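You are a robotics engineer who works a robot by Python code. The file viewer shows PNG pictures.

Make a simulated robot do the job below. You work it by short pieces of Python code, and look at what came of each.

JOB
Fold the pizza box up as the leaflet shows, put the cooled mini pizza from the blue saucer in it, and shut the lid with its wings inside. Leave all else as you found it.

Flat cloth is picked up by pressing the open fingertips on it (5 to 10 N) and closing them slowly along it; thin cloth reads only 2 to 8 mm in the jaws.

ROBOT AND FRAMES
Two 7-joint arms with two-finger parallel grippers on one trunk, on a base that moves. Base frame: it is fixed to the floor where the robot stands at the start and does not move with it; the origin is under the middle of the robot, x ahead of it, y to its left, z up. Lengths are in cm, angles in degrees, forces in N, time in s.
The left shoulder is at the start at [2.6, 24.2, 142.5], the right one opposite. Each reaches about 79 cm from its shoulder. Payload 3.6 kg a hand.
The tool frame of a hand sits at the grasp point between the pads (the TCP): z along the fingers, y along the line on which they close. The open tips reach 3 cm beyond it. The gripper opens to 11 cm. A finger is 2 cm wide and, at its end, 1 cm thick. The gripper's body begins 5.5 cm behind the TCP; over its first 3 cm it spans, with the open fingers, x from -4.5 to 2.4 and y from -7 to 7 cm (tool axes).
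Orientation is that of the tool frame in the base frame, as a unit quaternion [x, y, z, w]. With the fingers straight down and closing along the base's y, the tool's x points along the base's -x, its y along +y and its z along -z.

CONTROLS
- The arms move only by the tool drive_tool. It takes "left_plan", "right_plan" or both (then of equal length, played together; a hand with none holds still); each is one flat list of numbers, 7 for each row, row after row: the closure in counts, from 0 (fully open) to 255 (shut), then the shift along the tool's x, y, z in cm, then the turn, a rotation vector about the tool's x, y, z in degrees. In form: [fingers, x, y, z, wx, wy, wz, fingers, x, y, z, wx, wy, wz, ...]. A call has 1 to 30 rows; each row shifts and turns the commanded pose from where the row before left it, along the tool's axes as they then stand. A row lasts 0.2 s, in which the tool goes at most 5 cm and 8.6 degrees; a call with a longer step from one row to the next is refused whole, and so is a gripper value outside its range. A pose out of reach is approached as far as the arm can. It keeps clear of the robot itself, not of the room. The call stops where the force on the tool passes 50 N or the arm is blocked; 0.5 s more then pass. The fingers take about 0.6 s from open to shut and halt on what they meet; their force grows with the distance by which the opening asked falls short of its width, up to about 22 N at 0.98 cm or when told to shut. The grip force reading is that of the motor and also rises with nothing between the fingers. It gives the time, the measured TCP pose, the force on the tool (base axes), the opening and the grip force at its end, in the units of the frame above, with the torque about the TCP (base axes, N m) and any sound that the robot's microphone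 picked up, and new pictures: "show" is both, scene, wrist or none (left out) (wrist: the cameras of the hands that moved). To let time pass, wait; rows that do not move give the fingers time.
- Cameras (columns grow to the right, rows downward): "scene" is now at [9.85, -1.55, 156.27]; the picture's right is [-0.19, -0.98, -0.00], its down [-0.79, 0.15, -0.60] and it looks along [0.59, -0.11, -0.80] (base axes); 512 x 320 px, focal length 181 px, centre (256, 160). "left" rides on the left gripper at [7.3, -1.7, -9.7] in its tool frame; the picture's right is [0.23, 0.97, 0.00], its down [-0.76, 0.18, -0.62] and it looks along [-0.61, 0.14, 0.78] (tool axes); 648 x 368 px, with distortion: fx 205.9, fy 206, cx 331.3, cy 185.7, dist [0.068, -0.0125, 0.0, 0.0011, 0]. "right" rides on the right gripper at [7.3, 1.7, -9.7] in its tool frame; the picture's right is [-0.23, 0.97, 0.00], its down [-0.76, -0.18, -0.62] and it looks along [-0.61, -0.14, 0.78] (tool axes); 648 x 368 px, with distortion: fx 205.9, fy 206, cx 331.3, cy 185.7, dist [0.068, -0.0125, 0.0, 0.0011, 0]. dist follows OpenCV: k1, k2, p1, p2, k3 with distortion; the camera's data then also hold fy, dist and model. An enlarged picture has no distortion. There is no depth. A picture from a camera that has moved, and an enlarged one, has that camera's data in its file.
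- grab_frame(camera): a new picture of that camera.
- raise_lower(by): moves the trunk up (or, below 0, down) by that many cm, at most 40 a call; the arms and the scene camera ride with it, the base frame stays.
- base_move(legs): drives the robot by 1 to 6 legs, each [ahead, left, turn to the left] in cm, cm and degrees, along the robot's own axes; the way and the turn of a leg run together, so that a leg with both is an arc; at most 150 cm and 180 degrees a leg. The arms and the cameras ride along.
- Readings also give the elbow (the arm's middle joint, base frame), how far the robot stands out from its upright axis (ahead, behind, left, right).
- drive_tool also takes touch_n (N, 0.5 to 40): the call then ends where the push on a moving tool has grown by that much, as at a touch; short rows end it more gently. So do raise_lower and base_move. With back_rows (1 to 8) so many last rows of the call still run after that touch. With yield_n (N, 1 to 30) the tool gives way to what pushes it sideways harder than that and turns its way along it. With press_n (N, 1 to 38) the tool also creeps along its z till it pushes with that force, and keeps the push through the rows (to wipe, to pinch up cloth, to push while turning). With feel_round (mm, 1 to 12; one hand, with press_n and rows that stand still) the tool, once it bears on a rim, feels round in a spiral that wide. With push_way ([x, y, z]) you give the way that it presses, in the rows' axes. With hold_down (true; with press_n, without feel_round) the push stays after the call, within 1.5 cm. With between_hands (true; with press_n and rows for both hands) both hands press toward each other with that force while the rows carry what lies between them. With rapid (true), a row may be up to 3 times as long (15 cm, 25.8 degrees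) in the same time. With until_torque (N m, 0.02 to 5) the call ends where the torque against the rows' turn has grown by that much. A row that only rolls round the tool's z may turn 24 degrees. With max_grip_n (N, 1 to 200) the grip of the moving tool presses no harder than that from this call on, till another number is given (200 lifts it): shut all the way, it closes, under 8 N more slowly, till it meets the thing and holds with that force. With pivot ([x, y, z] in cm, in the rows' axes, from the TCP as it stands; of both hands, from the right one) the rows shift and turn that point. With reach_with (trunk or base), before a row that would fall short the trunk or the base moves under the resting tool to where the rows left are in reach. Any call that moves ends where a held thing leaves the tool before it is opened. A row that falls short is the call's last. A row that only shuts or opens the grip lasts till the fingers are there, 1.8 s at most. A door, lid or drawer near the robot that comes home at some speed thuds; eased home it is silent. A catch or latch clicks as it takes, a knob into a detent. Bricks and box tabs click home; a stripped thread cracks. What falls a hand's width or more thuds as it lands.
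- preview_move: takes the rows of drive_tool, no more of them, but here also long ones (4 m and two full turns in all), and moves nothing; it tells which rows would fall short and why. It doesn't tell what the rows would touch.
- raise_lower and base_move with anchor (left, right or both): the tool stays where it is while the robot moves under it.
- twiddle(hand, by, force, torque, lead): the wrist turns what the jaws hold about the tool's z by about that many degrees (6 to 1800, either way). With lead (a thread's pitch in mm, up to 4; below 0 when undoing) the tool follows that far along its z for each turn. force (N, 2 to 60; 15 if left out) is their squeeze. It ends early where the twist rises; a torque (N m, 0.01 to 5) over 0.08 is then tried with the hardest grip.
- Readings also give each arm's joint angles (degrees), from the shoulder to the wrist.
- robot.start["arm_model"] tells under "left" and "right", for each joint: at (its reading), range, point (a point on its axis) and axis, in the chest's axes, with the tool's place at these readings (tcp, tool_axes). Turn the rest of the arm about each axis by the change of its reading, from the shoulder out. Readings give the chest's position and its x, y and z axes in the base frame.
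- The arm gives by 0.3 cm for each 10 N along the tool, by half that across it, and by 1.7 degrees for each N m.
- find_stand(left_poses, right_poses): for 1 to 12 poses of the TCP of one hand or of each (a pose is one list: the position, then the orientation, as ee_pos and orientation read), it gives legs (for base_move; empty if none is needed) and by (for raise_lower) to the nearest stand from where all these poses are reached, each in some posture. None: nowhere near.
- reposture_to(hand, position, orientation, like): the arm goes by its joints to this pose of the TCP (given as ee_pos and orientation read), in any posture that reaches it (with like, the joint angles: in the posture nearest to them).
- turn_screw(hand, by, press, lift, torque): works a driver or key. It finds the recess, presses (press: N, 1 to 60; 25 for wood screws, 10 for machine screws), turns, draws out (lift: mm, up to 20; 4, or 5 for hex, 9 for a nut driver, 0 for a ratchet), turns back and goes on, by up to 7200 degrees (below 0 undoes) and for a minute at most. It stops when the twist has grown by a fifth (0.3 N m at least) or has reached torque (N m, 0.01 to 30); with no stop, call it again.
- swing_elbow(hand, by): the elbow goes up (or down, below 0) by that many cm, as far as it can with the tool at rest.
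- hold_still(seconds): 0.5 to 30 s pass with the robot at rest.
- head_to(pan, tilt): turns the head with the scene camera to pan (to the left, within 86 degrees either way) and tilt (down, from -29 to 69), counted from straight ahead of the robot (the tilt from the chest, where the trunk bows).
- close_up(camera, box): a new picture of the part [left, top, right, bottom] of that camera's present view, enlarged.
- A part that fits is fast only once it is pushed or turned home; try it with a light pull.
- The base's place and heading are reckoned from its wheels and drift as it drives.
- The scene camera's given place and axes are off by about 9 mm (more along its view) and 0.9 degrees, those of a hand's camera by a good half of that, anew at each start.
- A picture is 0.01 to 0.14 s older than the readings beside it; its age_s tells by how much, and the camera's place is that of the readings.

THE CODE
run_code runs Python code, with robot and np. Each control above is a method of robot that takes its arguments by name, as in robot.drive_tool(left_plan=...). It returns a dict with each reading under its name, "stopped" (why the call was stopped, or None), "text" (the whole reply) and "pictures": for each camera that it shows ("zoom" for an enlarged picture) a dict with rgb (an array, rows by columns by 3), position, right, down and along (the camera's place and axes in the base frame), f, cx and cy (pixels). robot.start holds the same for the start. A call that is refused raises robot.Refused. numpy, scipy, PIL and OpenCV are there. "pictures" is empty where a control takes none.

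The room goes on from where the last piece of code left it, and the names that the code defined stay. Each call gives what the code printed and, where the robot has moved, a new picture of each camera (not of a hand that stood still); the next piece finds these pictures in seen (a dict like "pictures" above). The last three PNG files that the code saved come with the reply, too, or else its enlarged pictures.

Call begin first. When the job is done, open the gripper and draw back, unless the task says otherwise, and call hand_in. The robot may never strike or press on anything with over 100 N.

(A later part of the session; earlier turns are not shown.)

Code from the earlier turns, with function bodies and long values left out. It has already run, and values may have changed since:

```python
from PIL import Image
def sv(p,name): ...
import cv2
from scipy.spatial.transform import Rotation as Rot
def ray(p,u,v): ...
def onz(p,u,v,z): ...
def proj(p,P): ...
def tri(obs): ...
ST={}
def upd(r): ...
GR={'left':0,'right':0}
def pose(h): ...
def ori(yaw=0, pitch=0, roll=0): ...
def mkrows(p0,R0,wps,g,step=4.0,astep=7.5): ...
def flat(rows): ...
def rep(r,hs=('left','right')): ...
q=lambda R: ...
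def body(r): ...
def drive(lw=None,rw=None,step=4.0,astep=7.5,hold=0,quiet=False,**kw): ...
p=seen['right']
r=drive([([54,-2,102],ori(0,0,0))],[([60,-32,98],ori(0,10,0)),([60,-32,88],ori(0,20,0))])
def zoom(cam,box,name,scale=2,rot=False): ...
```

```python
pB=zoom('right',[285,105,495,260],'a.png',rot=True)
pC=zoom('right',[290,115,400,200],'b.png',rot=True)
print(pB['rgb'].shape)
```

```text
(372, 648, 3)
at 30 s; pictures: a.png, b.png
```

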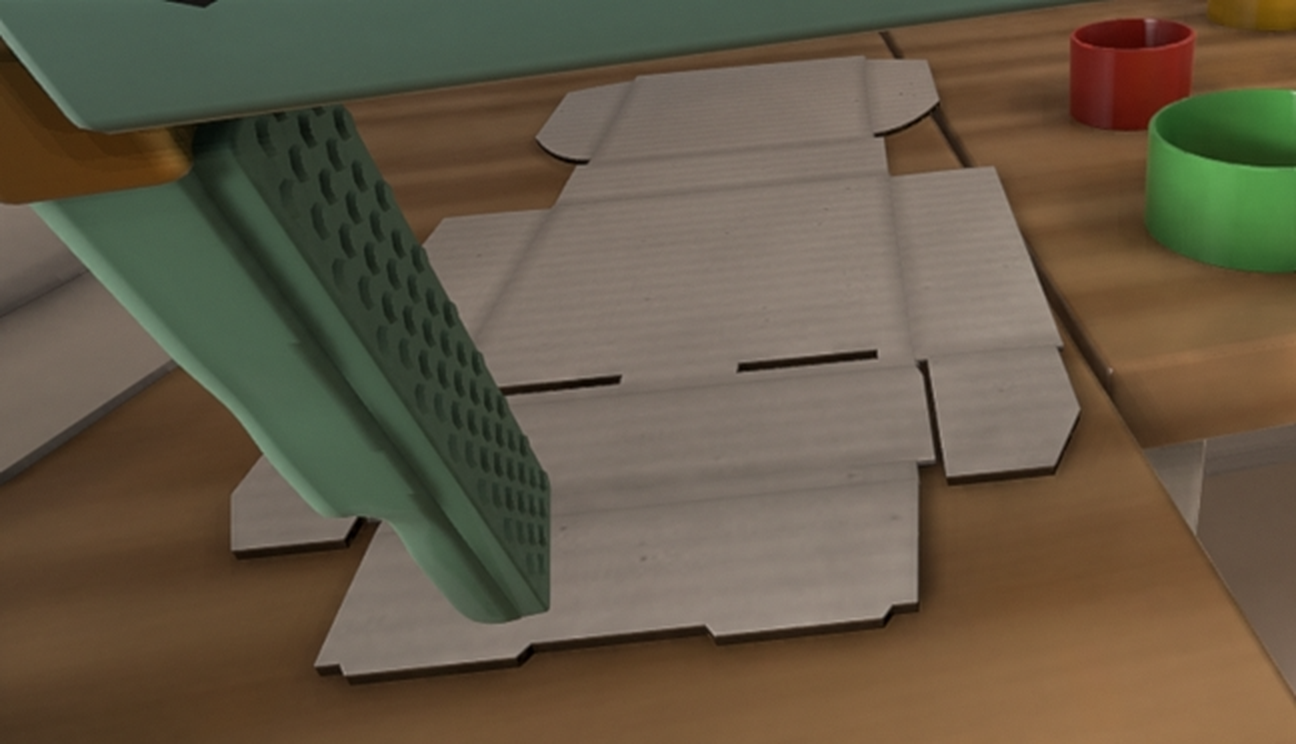

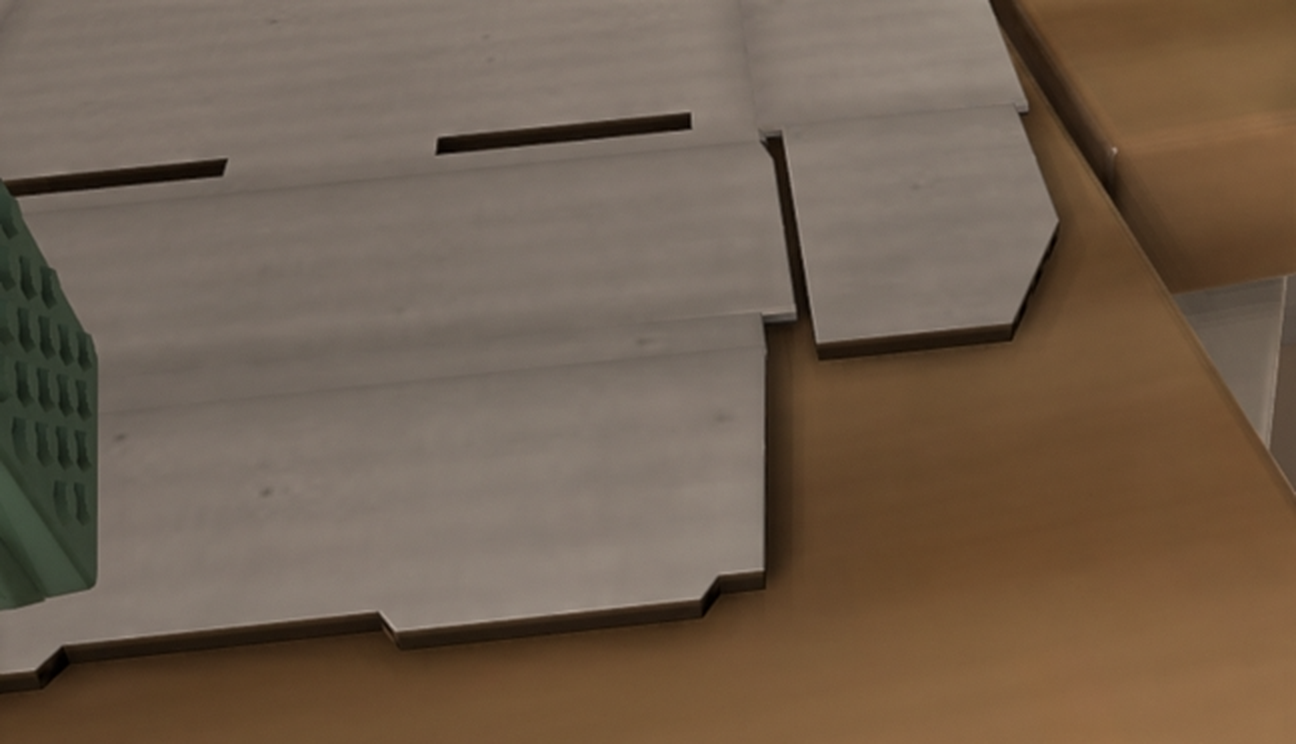

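```python
r=drive(None,[([58,-30,87],ori(0,0,0),255)],hold=2)
r=drive(None,[([58,-30,82],None)],step=0.4,touch_n=2.0)
r=upd(robot.hold_still(seconds=0.6)); rep(r,['right']); print(r['text'])
```

```text
t=31.3 stop=None | R [ 57.78 -30.09  86.84] F[ 0.2  0.5 -0.5] w0.01 gf15.5
   > right joints allow a turn about the tool's z of: [60.0, -280.0]
t=34.2 stop=stopped in row 12 (right hand): the force on the tool changed by as much as was asked; the commanded pose now lies on the row's line, as far along as the tool got | R [ 58.03 -29.97  83.13] F[-0.9 -1.1  1.2] w0.01 gf16.1
   > right joints allow a turn about the tool's z of: [90.0, -280.0]
   > stopped in row 12 (right hand): the force on the tool changed by as much as was asked; the commanded pose now lies on the row's line, as far along as the tool got
t=34.8 stop=None | R [ 58.05 -30.02  83.13] F[0.2 1.6 1.1] w0.01 gf15.7
time_s: 34.8
left_ee_pos: [54.1, -2.16, 102.01]
left_orientation: [-0.002, 1.0, 0.001, 0.002]
left_wrist_force: [0.0, 0.4, 0.3]
left_mean force: [0.25, 0.06, -0.04]
left_moment: [0.0, -0.01, 0.0]
left_width: 10.99
left_finger_force: 0.0
left_joint angles: [45.8, 64.3, -54.6, 131.7, 109.0, -117.5, 99.5]
left_elbow: [37.21, 21.48, 119.33]
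right_ee_pos: [58.05, -30.02, 83.13]
right_orientation: [0.0, 1.0, 0.004, 0.001]
right_wrist_force: [0.2, 1.6, 1.1]
right_mean force: [-0.46, 0.83, 1.11]
right_moment: [0.03, 0.03, 0.02]
right_width: 0.01
right_finger_force: 15.7
right_joint angles: [45.4, 10.1, -79.8, 83.6, 74.3, -101.3, 103.2]
right_elbow: [47.0, -56.88, 106.7]
trunk travel left (down, up): [-41.3, 35.0]
robot x, y, heading: [21.54, -30.21, 0.4]
stands out: [41.9, 32.6, 58.5, 33.3]
chest position: [23.94, -29.97, 129.89]
chest axes: [[0.9978, 0.0073, -0.0657], [-0.0074, 1.0, -0.0002], [0.0657, 0.0007, 0.9978]]
head pan, tilt: [-0.1, 48.0]
at 35 s; pictures: scene, right
```

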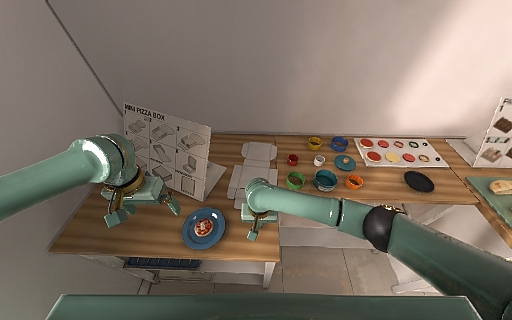

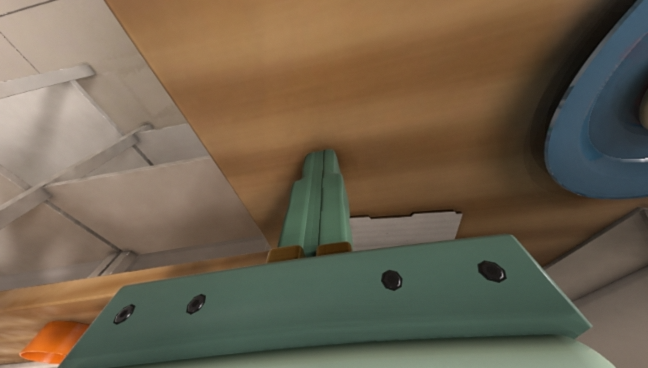

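```python
ZT=80.15
views=[]
def snap(cam,box=None):
    r=robot.grab_frame(camera=cam) if box is None else robot.close_up(camera=cam,box=[int(b) for b in box])
    p=dict(list(r['pictures'].values())[0]); p['cam']=cam
    if cam!='scene':
        P,R=pose(cam); p['P']=P;p['R']=R
    return p
def settle(t=0.5): return upd(robot.hold_still(seconds=t))
def topview(p,z,x0=45,x1=110,y0=-50,y1=-5,s=14):
    X,Y=np.meshgrid(np.arange(x1,x0,-1/s),np.arange(y1,y0,-1/s),indexing='ij')
    uv=proj(p,np.stack([X.ravel(),Y.ravel(),np.full(X.size,z)],1)).reshape(X.shape+(2,)).astype(np.float32)
    return cv2.remap(p['rgb'],uv[...,0],uv[...,1],cv2.INTER_CUBIC)
drive(None,[([58,-30,92],None)])
for P,R in (([66,-36,96],ori(0,0,0)),([72,-38,94],ori(40,5,0)),([74,-36,92],ori(80,5,0))):
    drive(None,[(P,R)]); settle(); views.append(snap('right'))
Image.fromarray(np.vstack([v['rgb'] for v in views])).save('a.png')
body(ST)
```

```text
t=36.3 stop=None | R [ 58.   -30.16  91.83] F[-1.   0.3 -1.4] w0.01 gf15.8
   > right joints allow a turn about the tool's z of: [50.0, -290.0]
t=37.4 stop=None | R [ 66.25 -36.19  96.25] F[0.4 0.7 0.5] w0.01 gf15.8
   > right joints allow a turn about the tool's z of: [70.0, -280.0]
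t=39.5 stop=None | R [ 71.76 -38.1   93.76] F[ 0.6 -0.3 -0.6] w0.01 gf15.8
   > right joints allow a turn about the tool's z of: [120.0, -220.0]
t=41.5 stop=None | R [ 74.19 -35.77  92.03] F[ 0.4 -0.7 -0.3] w0.01 gf15.6
   > right joints allow a turn about the tool's z of: [170.0, -170.0]
   trunk travel left (down, up) [-41.3, 35.0]
   robot x, y, heading [21.54, -30.21, 0.4]
   stands out [58.6, 32.6, 58.4, 34.7]
   chest position [23.97, -29.99, 129.87]
   chest axes [[0.9978, 0.0073, -0.066], [-0.0073, 1.0, -0.0001], [0.066, 0.0006, 0.9978]]
   left_elbow [37.21, 21.48, 119.33]
   right_elbow [52.36, -56.76, 113.08]
   left_joint angles [45.8, 64.3, -54.6, 131.7, 109.0, -117.5, 99.5]
   right_joint angles [59.3, 9.8, -64.8, 63.4, 86.8, -103.1, -1.2]
at 42 s; pictures: scene, right, a.png
```

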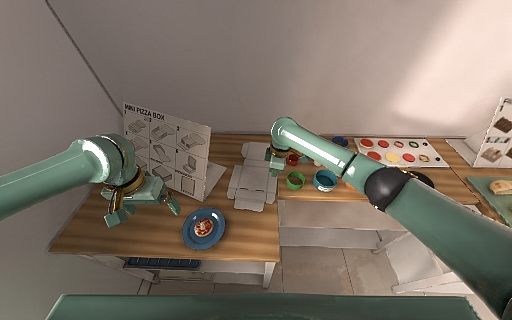

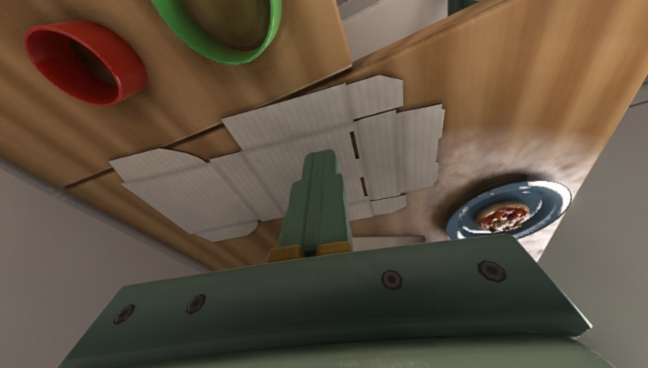

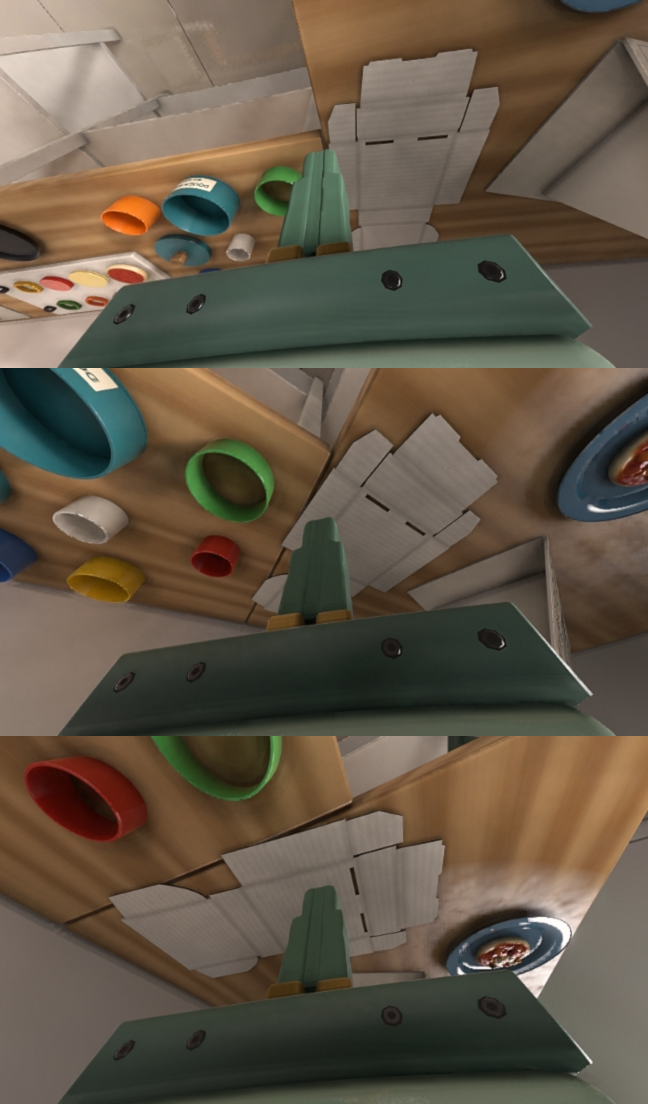

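```python
print([v['P'] for v in views])
pS=snap('scene',[210,135,310,215])
ims=[topview(v,ZT+0.25,60,108,-44,-14,s=16) for v in views+[pS]]
Image.fromarray(np.hstack(ims)).save('a.png')
```

```text
[array([ 66.08, -36.01,  96.3 ]), array([ 71.75, -38.07,  93.77]), array([ 74.17, -35.78,  92.03])]
at 42 s; pictures: a.png
```

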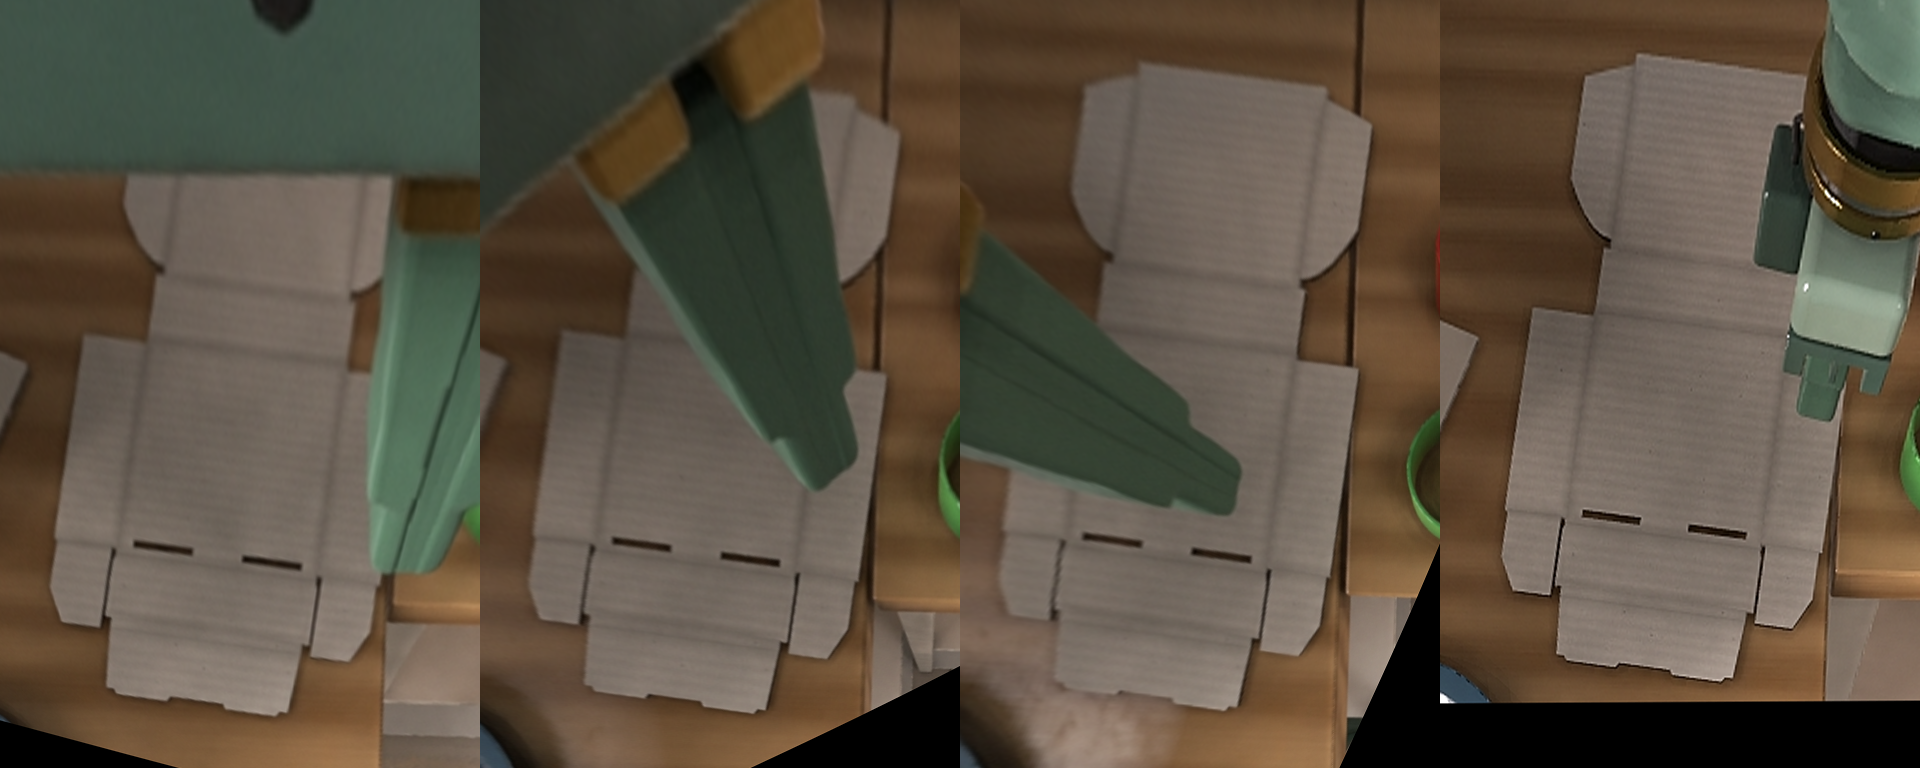

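```python
CMD={}
def sync(*hs):
    for h in hs or ('left','right'): CMD[h]=pose(h)
sync()
def drive(lw=None,rw=None,step=4.0,astep=7.5,hold=0,quiet=False,**kw):
    plans={};ends={}
    for h,w in (('left',lw),('right',rw)):
        if w is not None:
            p,R=CMD[h]; plans[h]=mkrows(p,R,w,GR[h],step,astep)
            for wp in w:
                p=np.array(wp[0],float); R=wp[1] if wp[1] is not None else R
            ends[h]=(p,R)
    n=max(len(v) for v in plans.values())
    for h,v in plans.items():
        g=v[-1][0]
        v+= [[g,0,0,0,0,0,0]]*(n-len(v)+hold); GR[h]=g
    n+=hold; bad=False
    for i in range(0,n,30):
        r=upd(robot.drive_tool(**{h+'_plan':flat(v[i:i+30]) for h,v in plans.items()},**kw))
        if r['stopped'] or 'out of reach' in r['text'] or 'fell short' in r['text']: bad=True; break
    for h in plans:
        if bad or 'press_n' in kw or 'yield_n' in kw: CMD[h]=pose(h)
        else:
            CMD[h]=ends[h]
            e=np.linalg.norm(pose(h)[0]-ends[h][0])
            if e>0.6: print('  !!',h,'off by',round(e,2))
    if not quiet or bad: rep(r,list(plans))
    return r
def rep(r,hs=('left','right')):
    s=f"t={r.get('time_s')}"
    for h in hs:
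        if h+'_ee_pos' in r: s+=f" | {h[0].upper()} {np.array(r[h+'_ee_pos'])} F{np.array(r.get(h+'_mean force',r[h+'_wrist_force']))} w{r[h+'_width']}"
    print(s)
    for l in r['text'].split('\n'):
        if not any(l.startswith(k) for k in ('time_s','left_','right_','trunk travel','robot x','stands out','chest ','head pan')) and l.strip() and 'joints allow a turn' not in l: print('   >',l[:170])
def G(w): return float(np.clip(255*(1-w/11.0),0,255))
drive(None,[([70.9,-26.9,90],ori(-7.8,0,0),G(6)),([70.9,-26.9,85],None)],hold=2)
```

```text
t=45.3 | R [ 70.72 -27.    85.09] F[ 0.47  0.13 -0.89] w6.04
at 45 s; pictures: scene, right
```

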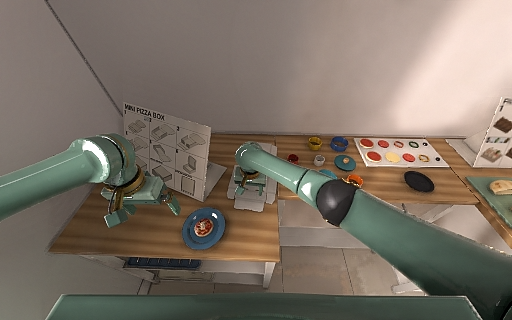

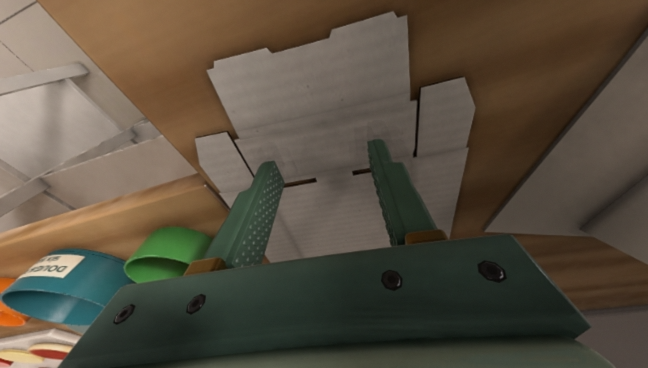

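```python
r=drive(None,[([70.9,-26.9,82.8],None)],step=0.3,touch_n=2.0)
r=settle(); rep(r,['right']); sync('right')
P=CMD['right'][0]
r=drive(None,[(P,None,None,3),(P+[-8,-1.2,0],ori(0,0,0))],step=0.8,press_n=4,hold=1)
```

```text
t=47.5 | R [ 70.95 -26.84  83.26] F[-0.1  0.3  0.9] w6.04
   > stopped in row 8 (right hand): the force on the tool changed by as much as was asked; the commanded pose now lies on the row's line, as far along as the tool got
t=48.0 | R [ 70.88 -27.02  83.4 ] F[0.54 0.28 1.54] w5.99
t=51.3 | R [ 62.92 -28.16  83.41] F[0.8 0.5 4.8] w6.02
at 51 s; pictures: scene, right
```

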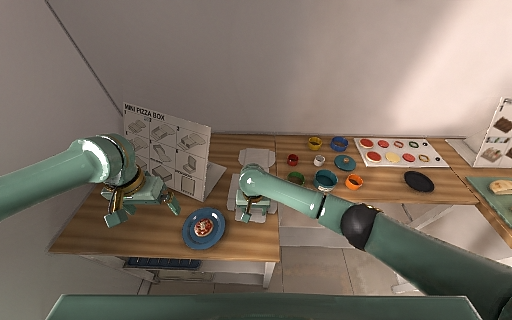

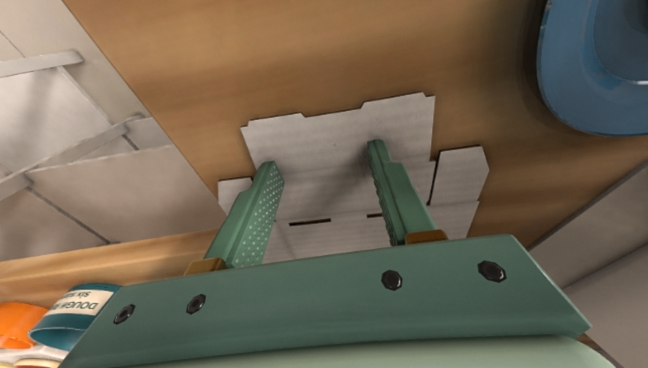

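```python
def grid(im,x0,x1,y0,y1,s,st=2):
    im=im.copy()
    for x in range(int(np.ceil(x0/st))*st,int(x1)+1,st):
        v=int((x1-x)*s); cv2.line(im,(0,v),(8 if x%10 else im.shape[1],v),(255,255,0),1); cv2.putText(im,str(x),(10,v+4),0,0.38,(255,255,0),1)
    for y in range(int(np.ceil(y0/st))*st,int(y1)+1,st):
        u=int((y1-y)*s); cv2.line(im,(u,0),(u,8 if y%10 else im.shape[0]),(255,255,0),1); cv2.putText(im,str(y),(u-12,20),0,0.33,(255,255,0),1)
    return im
def tv(p,z,x0=45,x1=90,y0=-46,y1=-14,s=18): return grid(topview(p,z,x0,x1,y0,y1,s),x0,x1,y0,y1,s)
p=snap('right'); pS=snap('scene',[205,140,305,250])
Image.fromarray(np.hstack([tv(p,ZT+.25,50,100),tv(pS,ZT+.25,50,100)])).save('a.png')
```

```text
at 51 s; pictures: a.png
```

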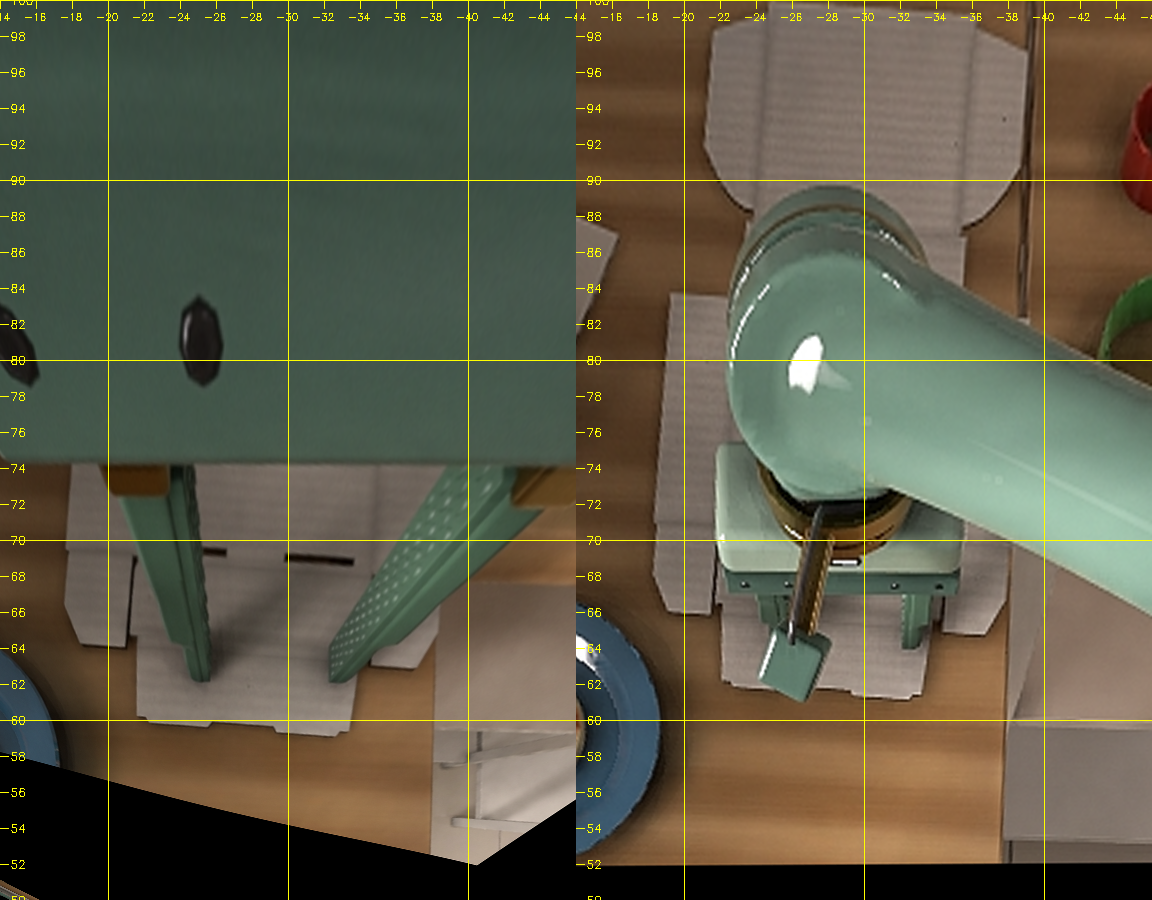

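```python
drive(None,[([62.9,-28.2,85.5],None),([71,-28.2,85.5],ori(-2.5,0,0)),([71,-28.2,84.2],None)],hold=1)
r=drive(None,[([71,-28.2,82.8],None)],step=0.2,touch_n=2.0)
r=settle(); rep(r,['right']); sync('right')
P=CMD['right'][0]
r=drive(None,[(P+[0,0,-0.12],None)],hold=3)
for i in range(3):
    P=CMD['right'][0]
    r=drive(None,[(P+[-1.5,0,0],None)],step=0.5)
p=snap('right')
Image.fromarray(tv(p,ZT+.25,50,80)).save('a.png')
```

```text
t=52.8 | R [ 70.98 -28.09  84.  ] F[-0.5 -0.3  0.4] w6.02
t=54.4 | R [ 70.87 -28.14  83.42] F[0.6 0.3 0.8] w6.04
   > stopped in row 6 (right hand): the force on the tool changed by as much as was asked; the commanded pose now lies on the row's line, as far along as the tool got
t=54.9 | R [ 70.87 -28.14  83.42] F[ 0.21 -0.05  1.13] w6.03
t=55.8 | R [ 70.87 -28.13  83.42] F[ 0.6  -0.84  3.27] w6.03
t=57.0 | R [ 69.48 -28.15  83.28] F[ 2.4 -0.3  5.6] w6.03
t=57.9 | R [ 67.96 -28.04  83.36] F[ 2.  -0.2  5.4] w6.03
t=58.9 | R [ 66.59 -27.95  83.3 ] F[ 2.5 -1.3  6.5] w6.04
at 59 s; pictures: scene, right, a.png
```

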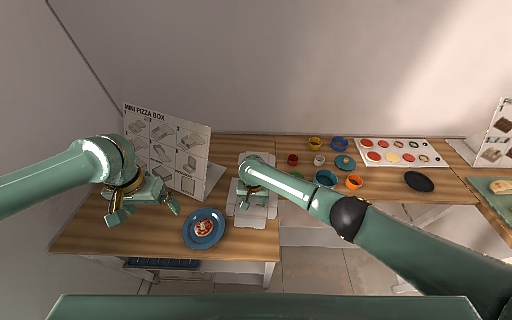

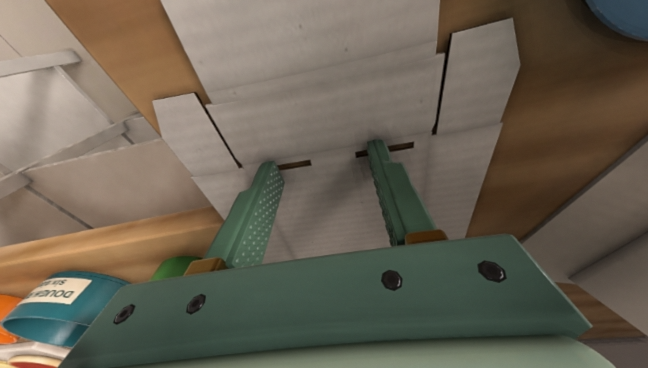

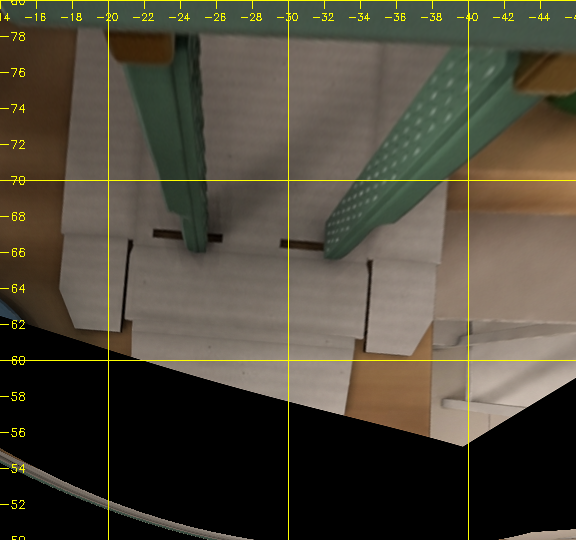

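```python
P=CMD['right'][0]
drive(None,[(P+[0,0,4],None),([58,-31,90],ori(0,0,0),G(2))])
r=drive([([56,-8,98],ori(-45,0,0)),([57,-16,92],ori(-90,15,0),0)],None,hold=2); body(r)
p=seen['left'] if False else snap('left')
uv=proj(p,[[58,-31,88]])[0]; print(uv)
p1=zoom('left',[uv[0]-54,uv[1]-30,uv[0]+54,uv[1]+40],'a.png',rot=True)
```

```text
t=60.1 | R [ 57.77 -31.08  89.92] F[ 0.  -1.   0.2] w2.03
t=63.3 | L [ 57.21 -16.03  92.  ] F[ 0.81 -0.07 -0.62] w10.99
   trunk travel left (down, up) [-41.3, 35.0]
   robot x, y, heading [21.54, -30.21, 0.4]
   stands out [42.8, 32.6, 48.8, 34.1]
   chest position [23.91, -30.07, 129.81]
   chest axes [[0.9978, 0.0073, -0.0663], [-0.0073, 1.0, -0.0001], [0.0663, 0.0006, 0.9978]]
   left_elbow [38.86, 11.06, 107.44]
   right_elbow [46.63, -57.51, 106.37]
   left_joint angles [31.1, 37.4, -51.1, 114.7, 87.2, -106.2, -0.4]
   right_joint angles [43.8, 11.6, -69.8, 95.9, 84.2, -123.0, 114.3]
[315.17 228.82]
at 63 s; pictures: scene, right, left, a.png
```

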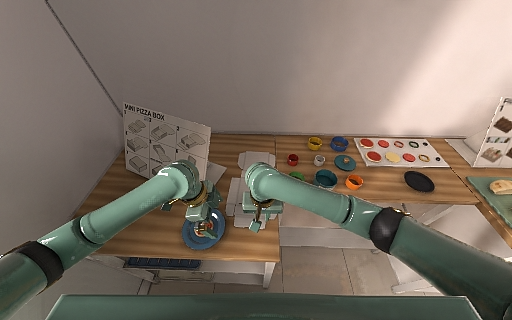

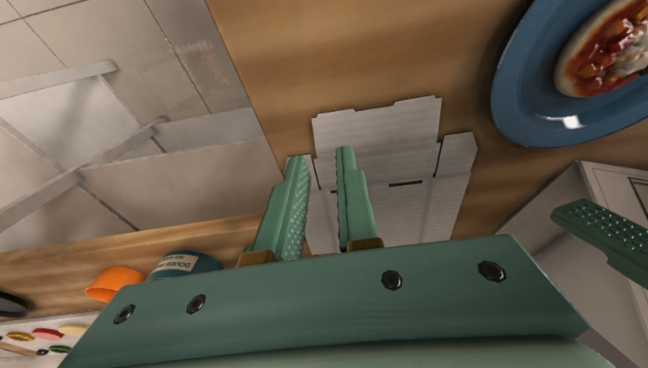

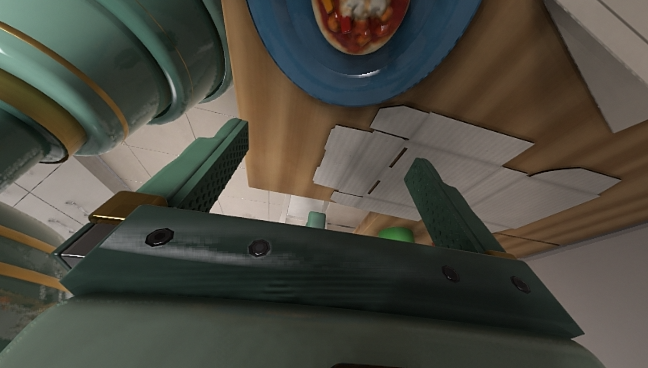

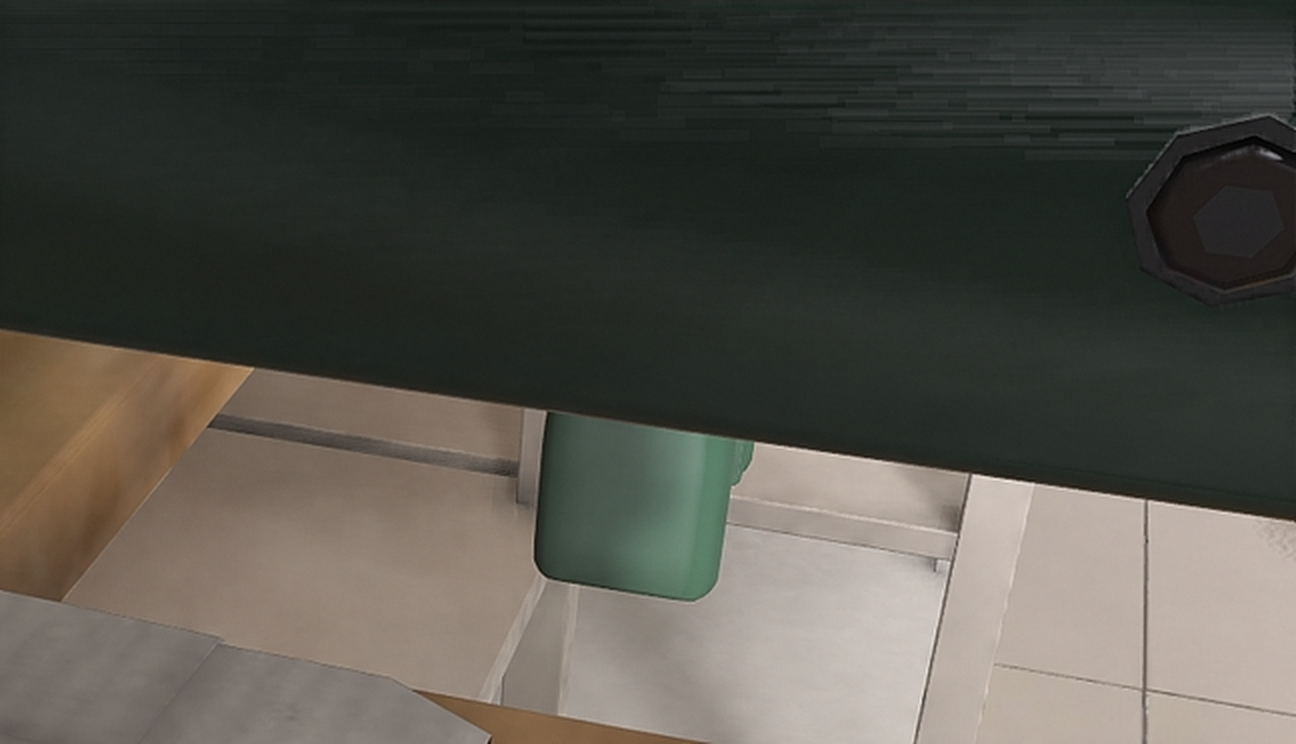

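```python
p1=zoom('right',[265,135,373,196],'a.png',rot=True)
p1=zoom('right',[540,185,648,250],'b.png',rot=True)
print(CMD['right'][0],pose('right')[0])
for d in ([2,0,0],[-2,0,0],[0,-2,0],[0,2,0],[0,0,2],[0,0,-2],[0.3,0,0],[0.3,0,0],[-0.3,0,0],[-0.3,0,0]):
    P=CMD['right'][0]+d
    drive(None,[(P,None)],quiet=True); a=pose('right')[0]-P; settle(); print(d,a,pose('right')[0]-P,np.degrees((CMD['right'][1].inv()*pose('right')[1]).as_rotvec()))
```

```text
[ 58. -31.  90.] [ 57.81 -31.06  89.9 ]
[2, 0, 0] [-0.1   0.05 -0.17] [-0.12  0.05 -0.19] [0.34 0.   0.11]
[-2, 0, 0] [-0.09 -0.07 -0.27] [-0.22 -0.13 -0.32] [0.34 0.   0.11]
[0, -2, 0] [ 0.11 -0.12 -0.45] [ 0.11 -0.07 -0.46] [ 0.34 -0.11  0.  ]
[0, 2, 0] [ 0.27  0.06 -0.42] [ 0.3   0.02 -0.46] [ 0.23 -0.11  0.  ]
[0, 0, 2] [ 0.19 -0.07 -0.41] [ 0.2  -0.03 -0.44] [ 0.34 -0.11  0.  ]
[0, 0, -2] [ 0.15  0.04 -0.55] [ 0.12  0.04 -0.53] [ 0.23 -0.11  0.  ]
[0.3, 0, 0] [-0.08  0.07 -0.35] [-0.05  0.07 -0.39] [ 0.34 -0.11  0.  ]
[0.3, 0, 0] [ 0.03  0.14 -0.36] [ 0.03  0.15 -0.34] [ 0.34 -0.11  0.  ]
[-0.3, 0, 0] [ 0.03  0.05 -0.48] [ 0.04  0.03 -0.5 ] [ 0.34 -0.11  0.  ]
[-0.3, 0, 0] [ 0.05 -0.07 -0.34] [ 0.06 -0.08 -0.36] [ 0.34 -0.11  0.  ]
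at 74 s; pictures: scene, a.png, b.png
```

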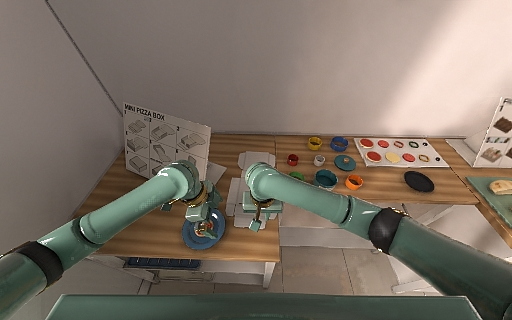

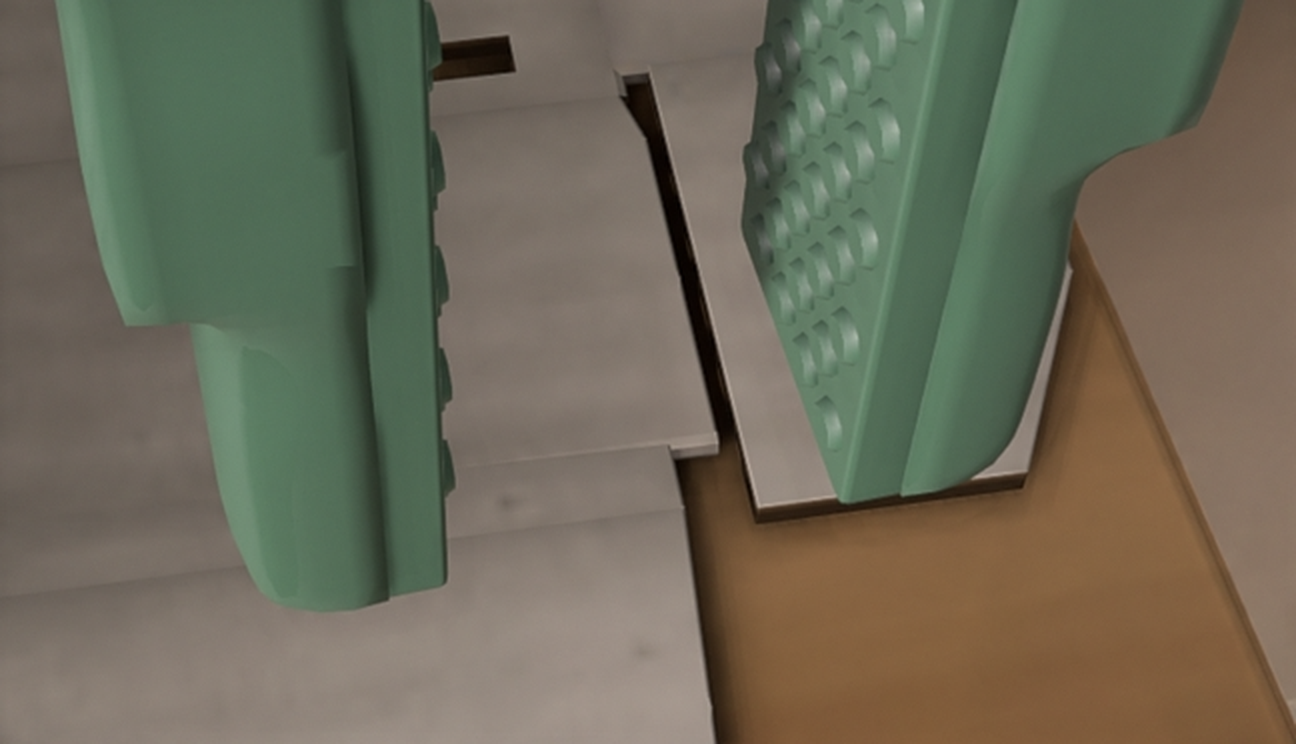

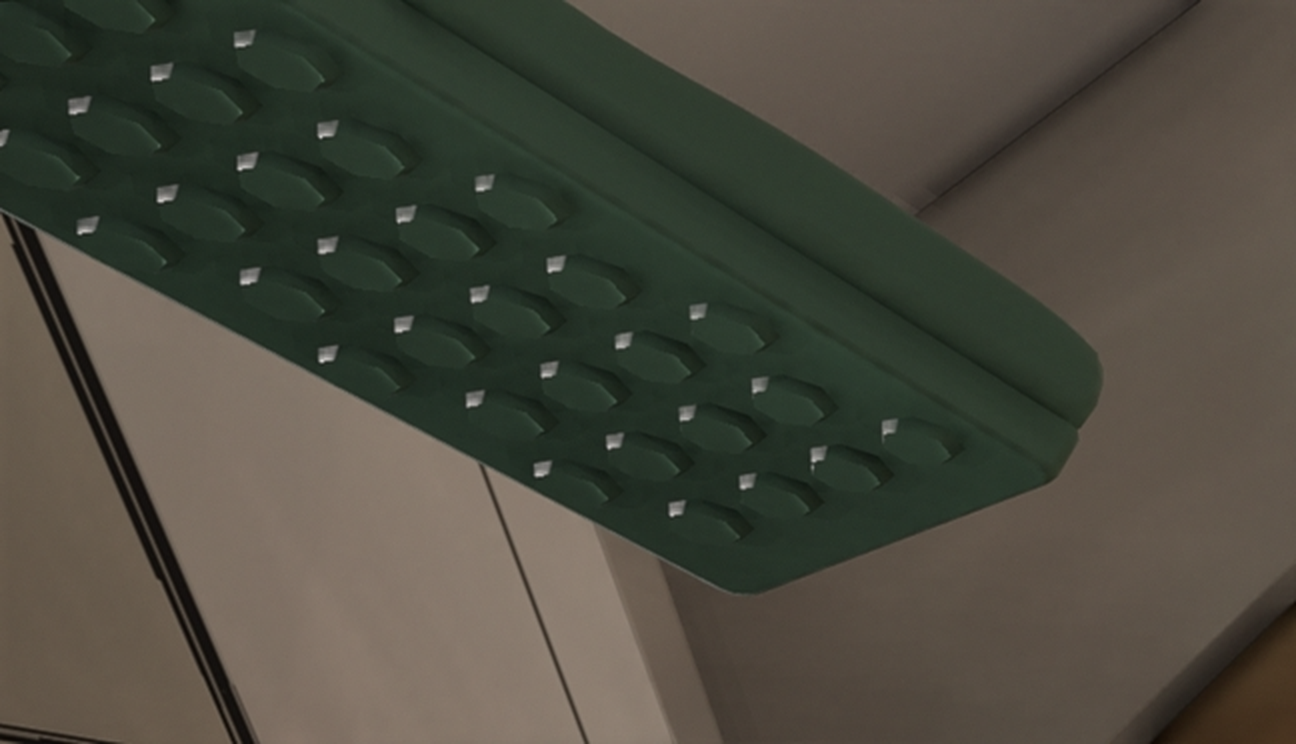

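```python
import time
t0=time.time()
P0=pose('right')[0]
for i in range(14):
    s=1 if i%2==0 else -1
    r=upd(robot.drive_tool(right_plan=[GR['right'],s*1.0,0,0,0,0,0]))
    if s<0: print(pose('right')[0]-P0, r['chest position'],r['right_elbow'],r['time_s'])
for i in range(4):
    r=upd(robot.drive_tool(right_plan=[GR['right'],0,0,0,0,0,0]*3))
    print('z',pose('right')[0]-P0, r['chest position'])
print(time.time()-t0)
```

```text
[ 0.   -0.05  0.11] [23.92, -30.01, 129.99] [46.68, -57.57, 106.35] 75.3
[-0.05 -0.07  0.24] [23.93, -30.02, 129.99] [47.02, -57.92, 106.98] 76.5
[-0.03 -0.01  0.22] [23.92, -30.02, 129.99] [46.91, -57.48, 106.72] 77.6
[0.03 0.03 0.19] [23.93, -30.01, 129.99] [47.05, -57.53, 107.03] 78.8
[-0.09 -0.14  0.28] [23.87, -30.03, 129.99] [47.06, -57.71, 107.06] 80.2
[0.06 0.04 0.08] [23.91, -30.02, 129.94] [46.72, -57.41, 106.63] 81.6
[0.   0.04 0.07] [23.94, -30.0, 129.94] [46.75, -57.72, 106.43] 82.8
z [-0.05  0.02  0.08] [23.9, -30.03, 129.94]
z [-0.05  0.02  0.08] [23.91, -30.02, 129.94]
z [-0.05  0.02  0.08] [23.91, -30.02, 129.94]
z [-0.05  0.02  0.08] [23.91, -30.02, 129.94]
10.571415185928345
at 86 s; pictures: scene
```

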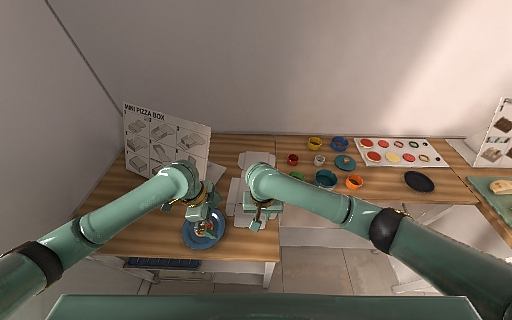

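```python
def resync(h,a=0.5):
    P,R=pose(h); P0,R0=CMD[h]
    CMD[h]=(P0+a*(P-P0), R0*Rot.from_rotvec(a*(R0.inv()*R).as_rotvec()))
def go(lw=None,rw=None,**kw):
    # free-air move: afterwards pull my estimate of the commanded pose toward the reading
    r=drive(lw,rw,**kw)
    for h,w in (('left',lw),('right',rw)):
        if w is not None: resync(h,0.5)
    return r
def at(tip,R,off=(0,0,3.0)):
    # TCP position so that the tool point 'off' is at tip
    return np.array(tip,float)-R.apply(off)
sync()
go([([55,-6,98],ori(-60,10,0))],None)
R=ori(-3,25,0)
go(None,[(at([71,-28.2,ZT+4],R,(0.9,0,3)),R,G(6)),(at([71,-28.2,ZT+0.9],R,(0.9,0,3)),R)],hold=1)
r=drive(None,[(at([71,-28.2,ZT-0.3],R,(0.9,0,3)),R)],step=0.2,touch_n=2.0)
r=settle(); rep(r,['right']); sync('right'); print(pose('right')[0]+pose('right')[1].apply([0.9,0,3]))
p0=snap('right')
P=CMD['right'][0]
r=drive(None,[(P+[0,0,-0.12],None)],hold=3)
for i in range(3):
    P=CMD['right'][0]
    r=drive(None,[(P+[-1.5,-0.4,0],None)],step=0.5)
p=snap('right')
Image.fromarray(np.hstack([tv(p0,ZT+.25,50,80),tv(p,ZT+.25,50,80)])).save('a.png')
```

```text
t=87.3 | L [54.75 -6.02 98.26] F[-0.4  0.2 -0.2] w10.99
t=88.7 | R [ 70.59 -28.22  84.46] F[0.2 0.1 0.1] w6.04
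t=90.4 | R [ 70.43 -28.04  83.43] F[ 0.  -0.5  0. ] w6.04
   > stopped in row 6 (right hand): the force on the tool changed by as much as was asked; the commanded pose now lies on the row's line, as far along as the tool got
t=90.9 | R [ 70.46 -28.04  83.4 ] F[-0.15 -0.11  0.16] w6.04
[ 70.91 -28.05  80.3 ]
t=91.8 | R [ 70.55 -28.04  83.45] F[-0.59 -0.53  3.55] w6.07
t=93.0 | R [ 69.05 -28.53  83.45] F[2.  0.9 2.9] w6.0
t=94.1 | R [ 67.62 -28.87  83.44] F[1.4 0.3 5.7] w6.0
t=95.2 | R [ 66.15 -29.57  83.43] F[ 0.9 -0.1  2.4] w6.02
at 95 s; pictures: scene, right, left, a.png
```

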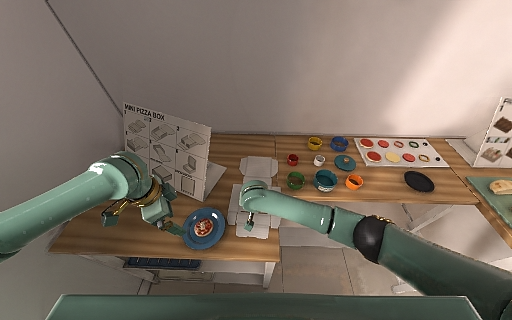

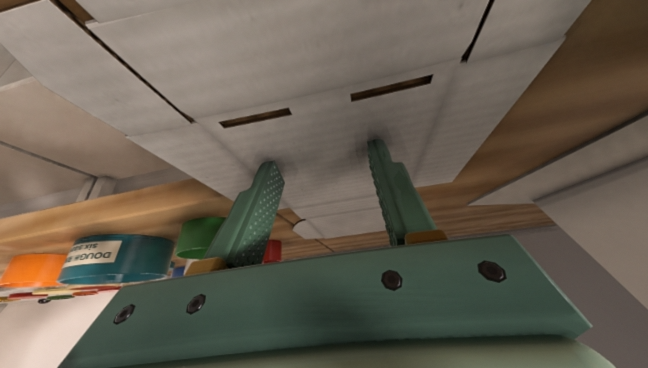

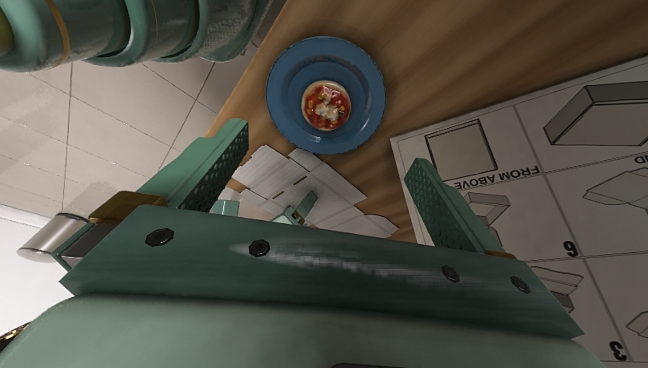

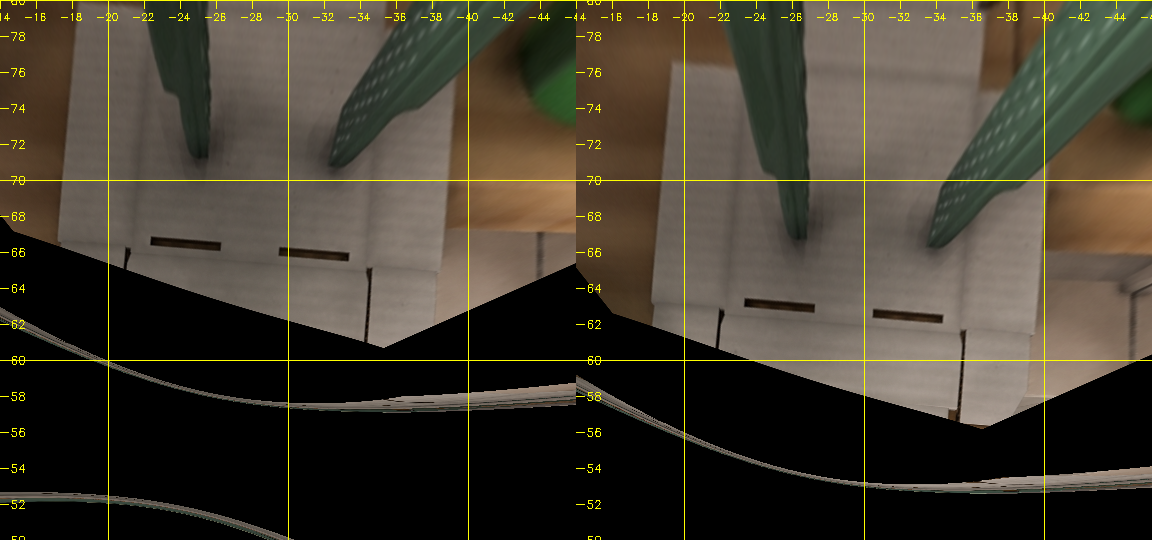

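```python
P=CMD['right'][0]
r=drive(None,[(P+[0,0,-0.12],None)],hold=2)
for i in range(3):
    P,R=CMD['right']
    r=drive(None,[(P+[-2.2,-0.9,0],Rot.from_euler('z',1.5,degrees=True)*R)],step=0.5)
P,R=CMD['right']
go(None,[(P+[0,0,3],None),([60,-36,95],ori(0,0,0),255)],hold=1)
p=snap('right');pS=snap('scene',[205,150,305,265])
Image.fromarray(np.hstack([tv(p,ZT+.25,44,90),tv(pS,ZT+.25,44,90)])).save('a.png')
```

```text
t=95.9 | R [ 66.15 -29.52  83.41] F[-0.03 -1.65  4.94] w6.05
t=97.3 | R [ 63.88 -30.04  83.42] F[2.3 1.6 6.5] w6.02
t=98.5 | R [ 61.84 -31.04  83.52] F[2.4 1.1 5.7] w6.02
t=100.0 | R [ 59.44 -31.89  83.39] F[1.7 0.3 5.3] w6.02
t=101.6 | R [ 60.03 -36.18  94.99] F[-0.5  0.1 -0.2] w0.0
at 102 s; pictures: scene, right, a.png
```

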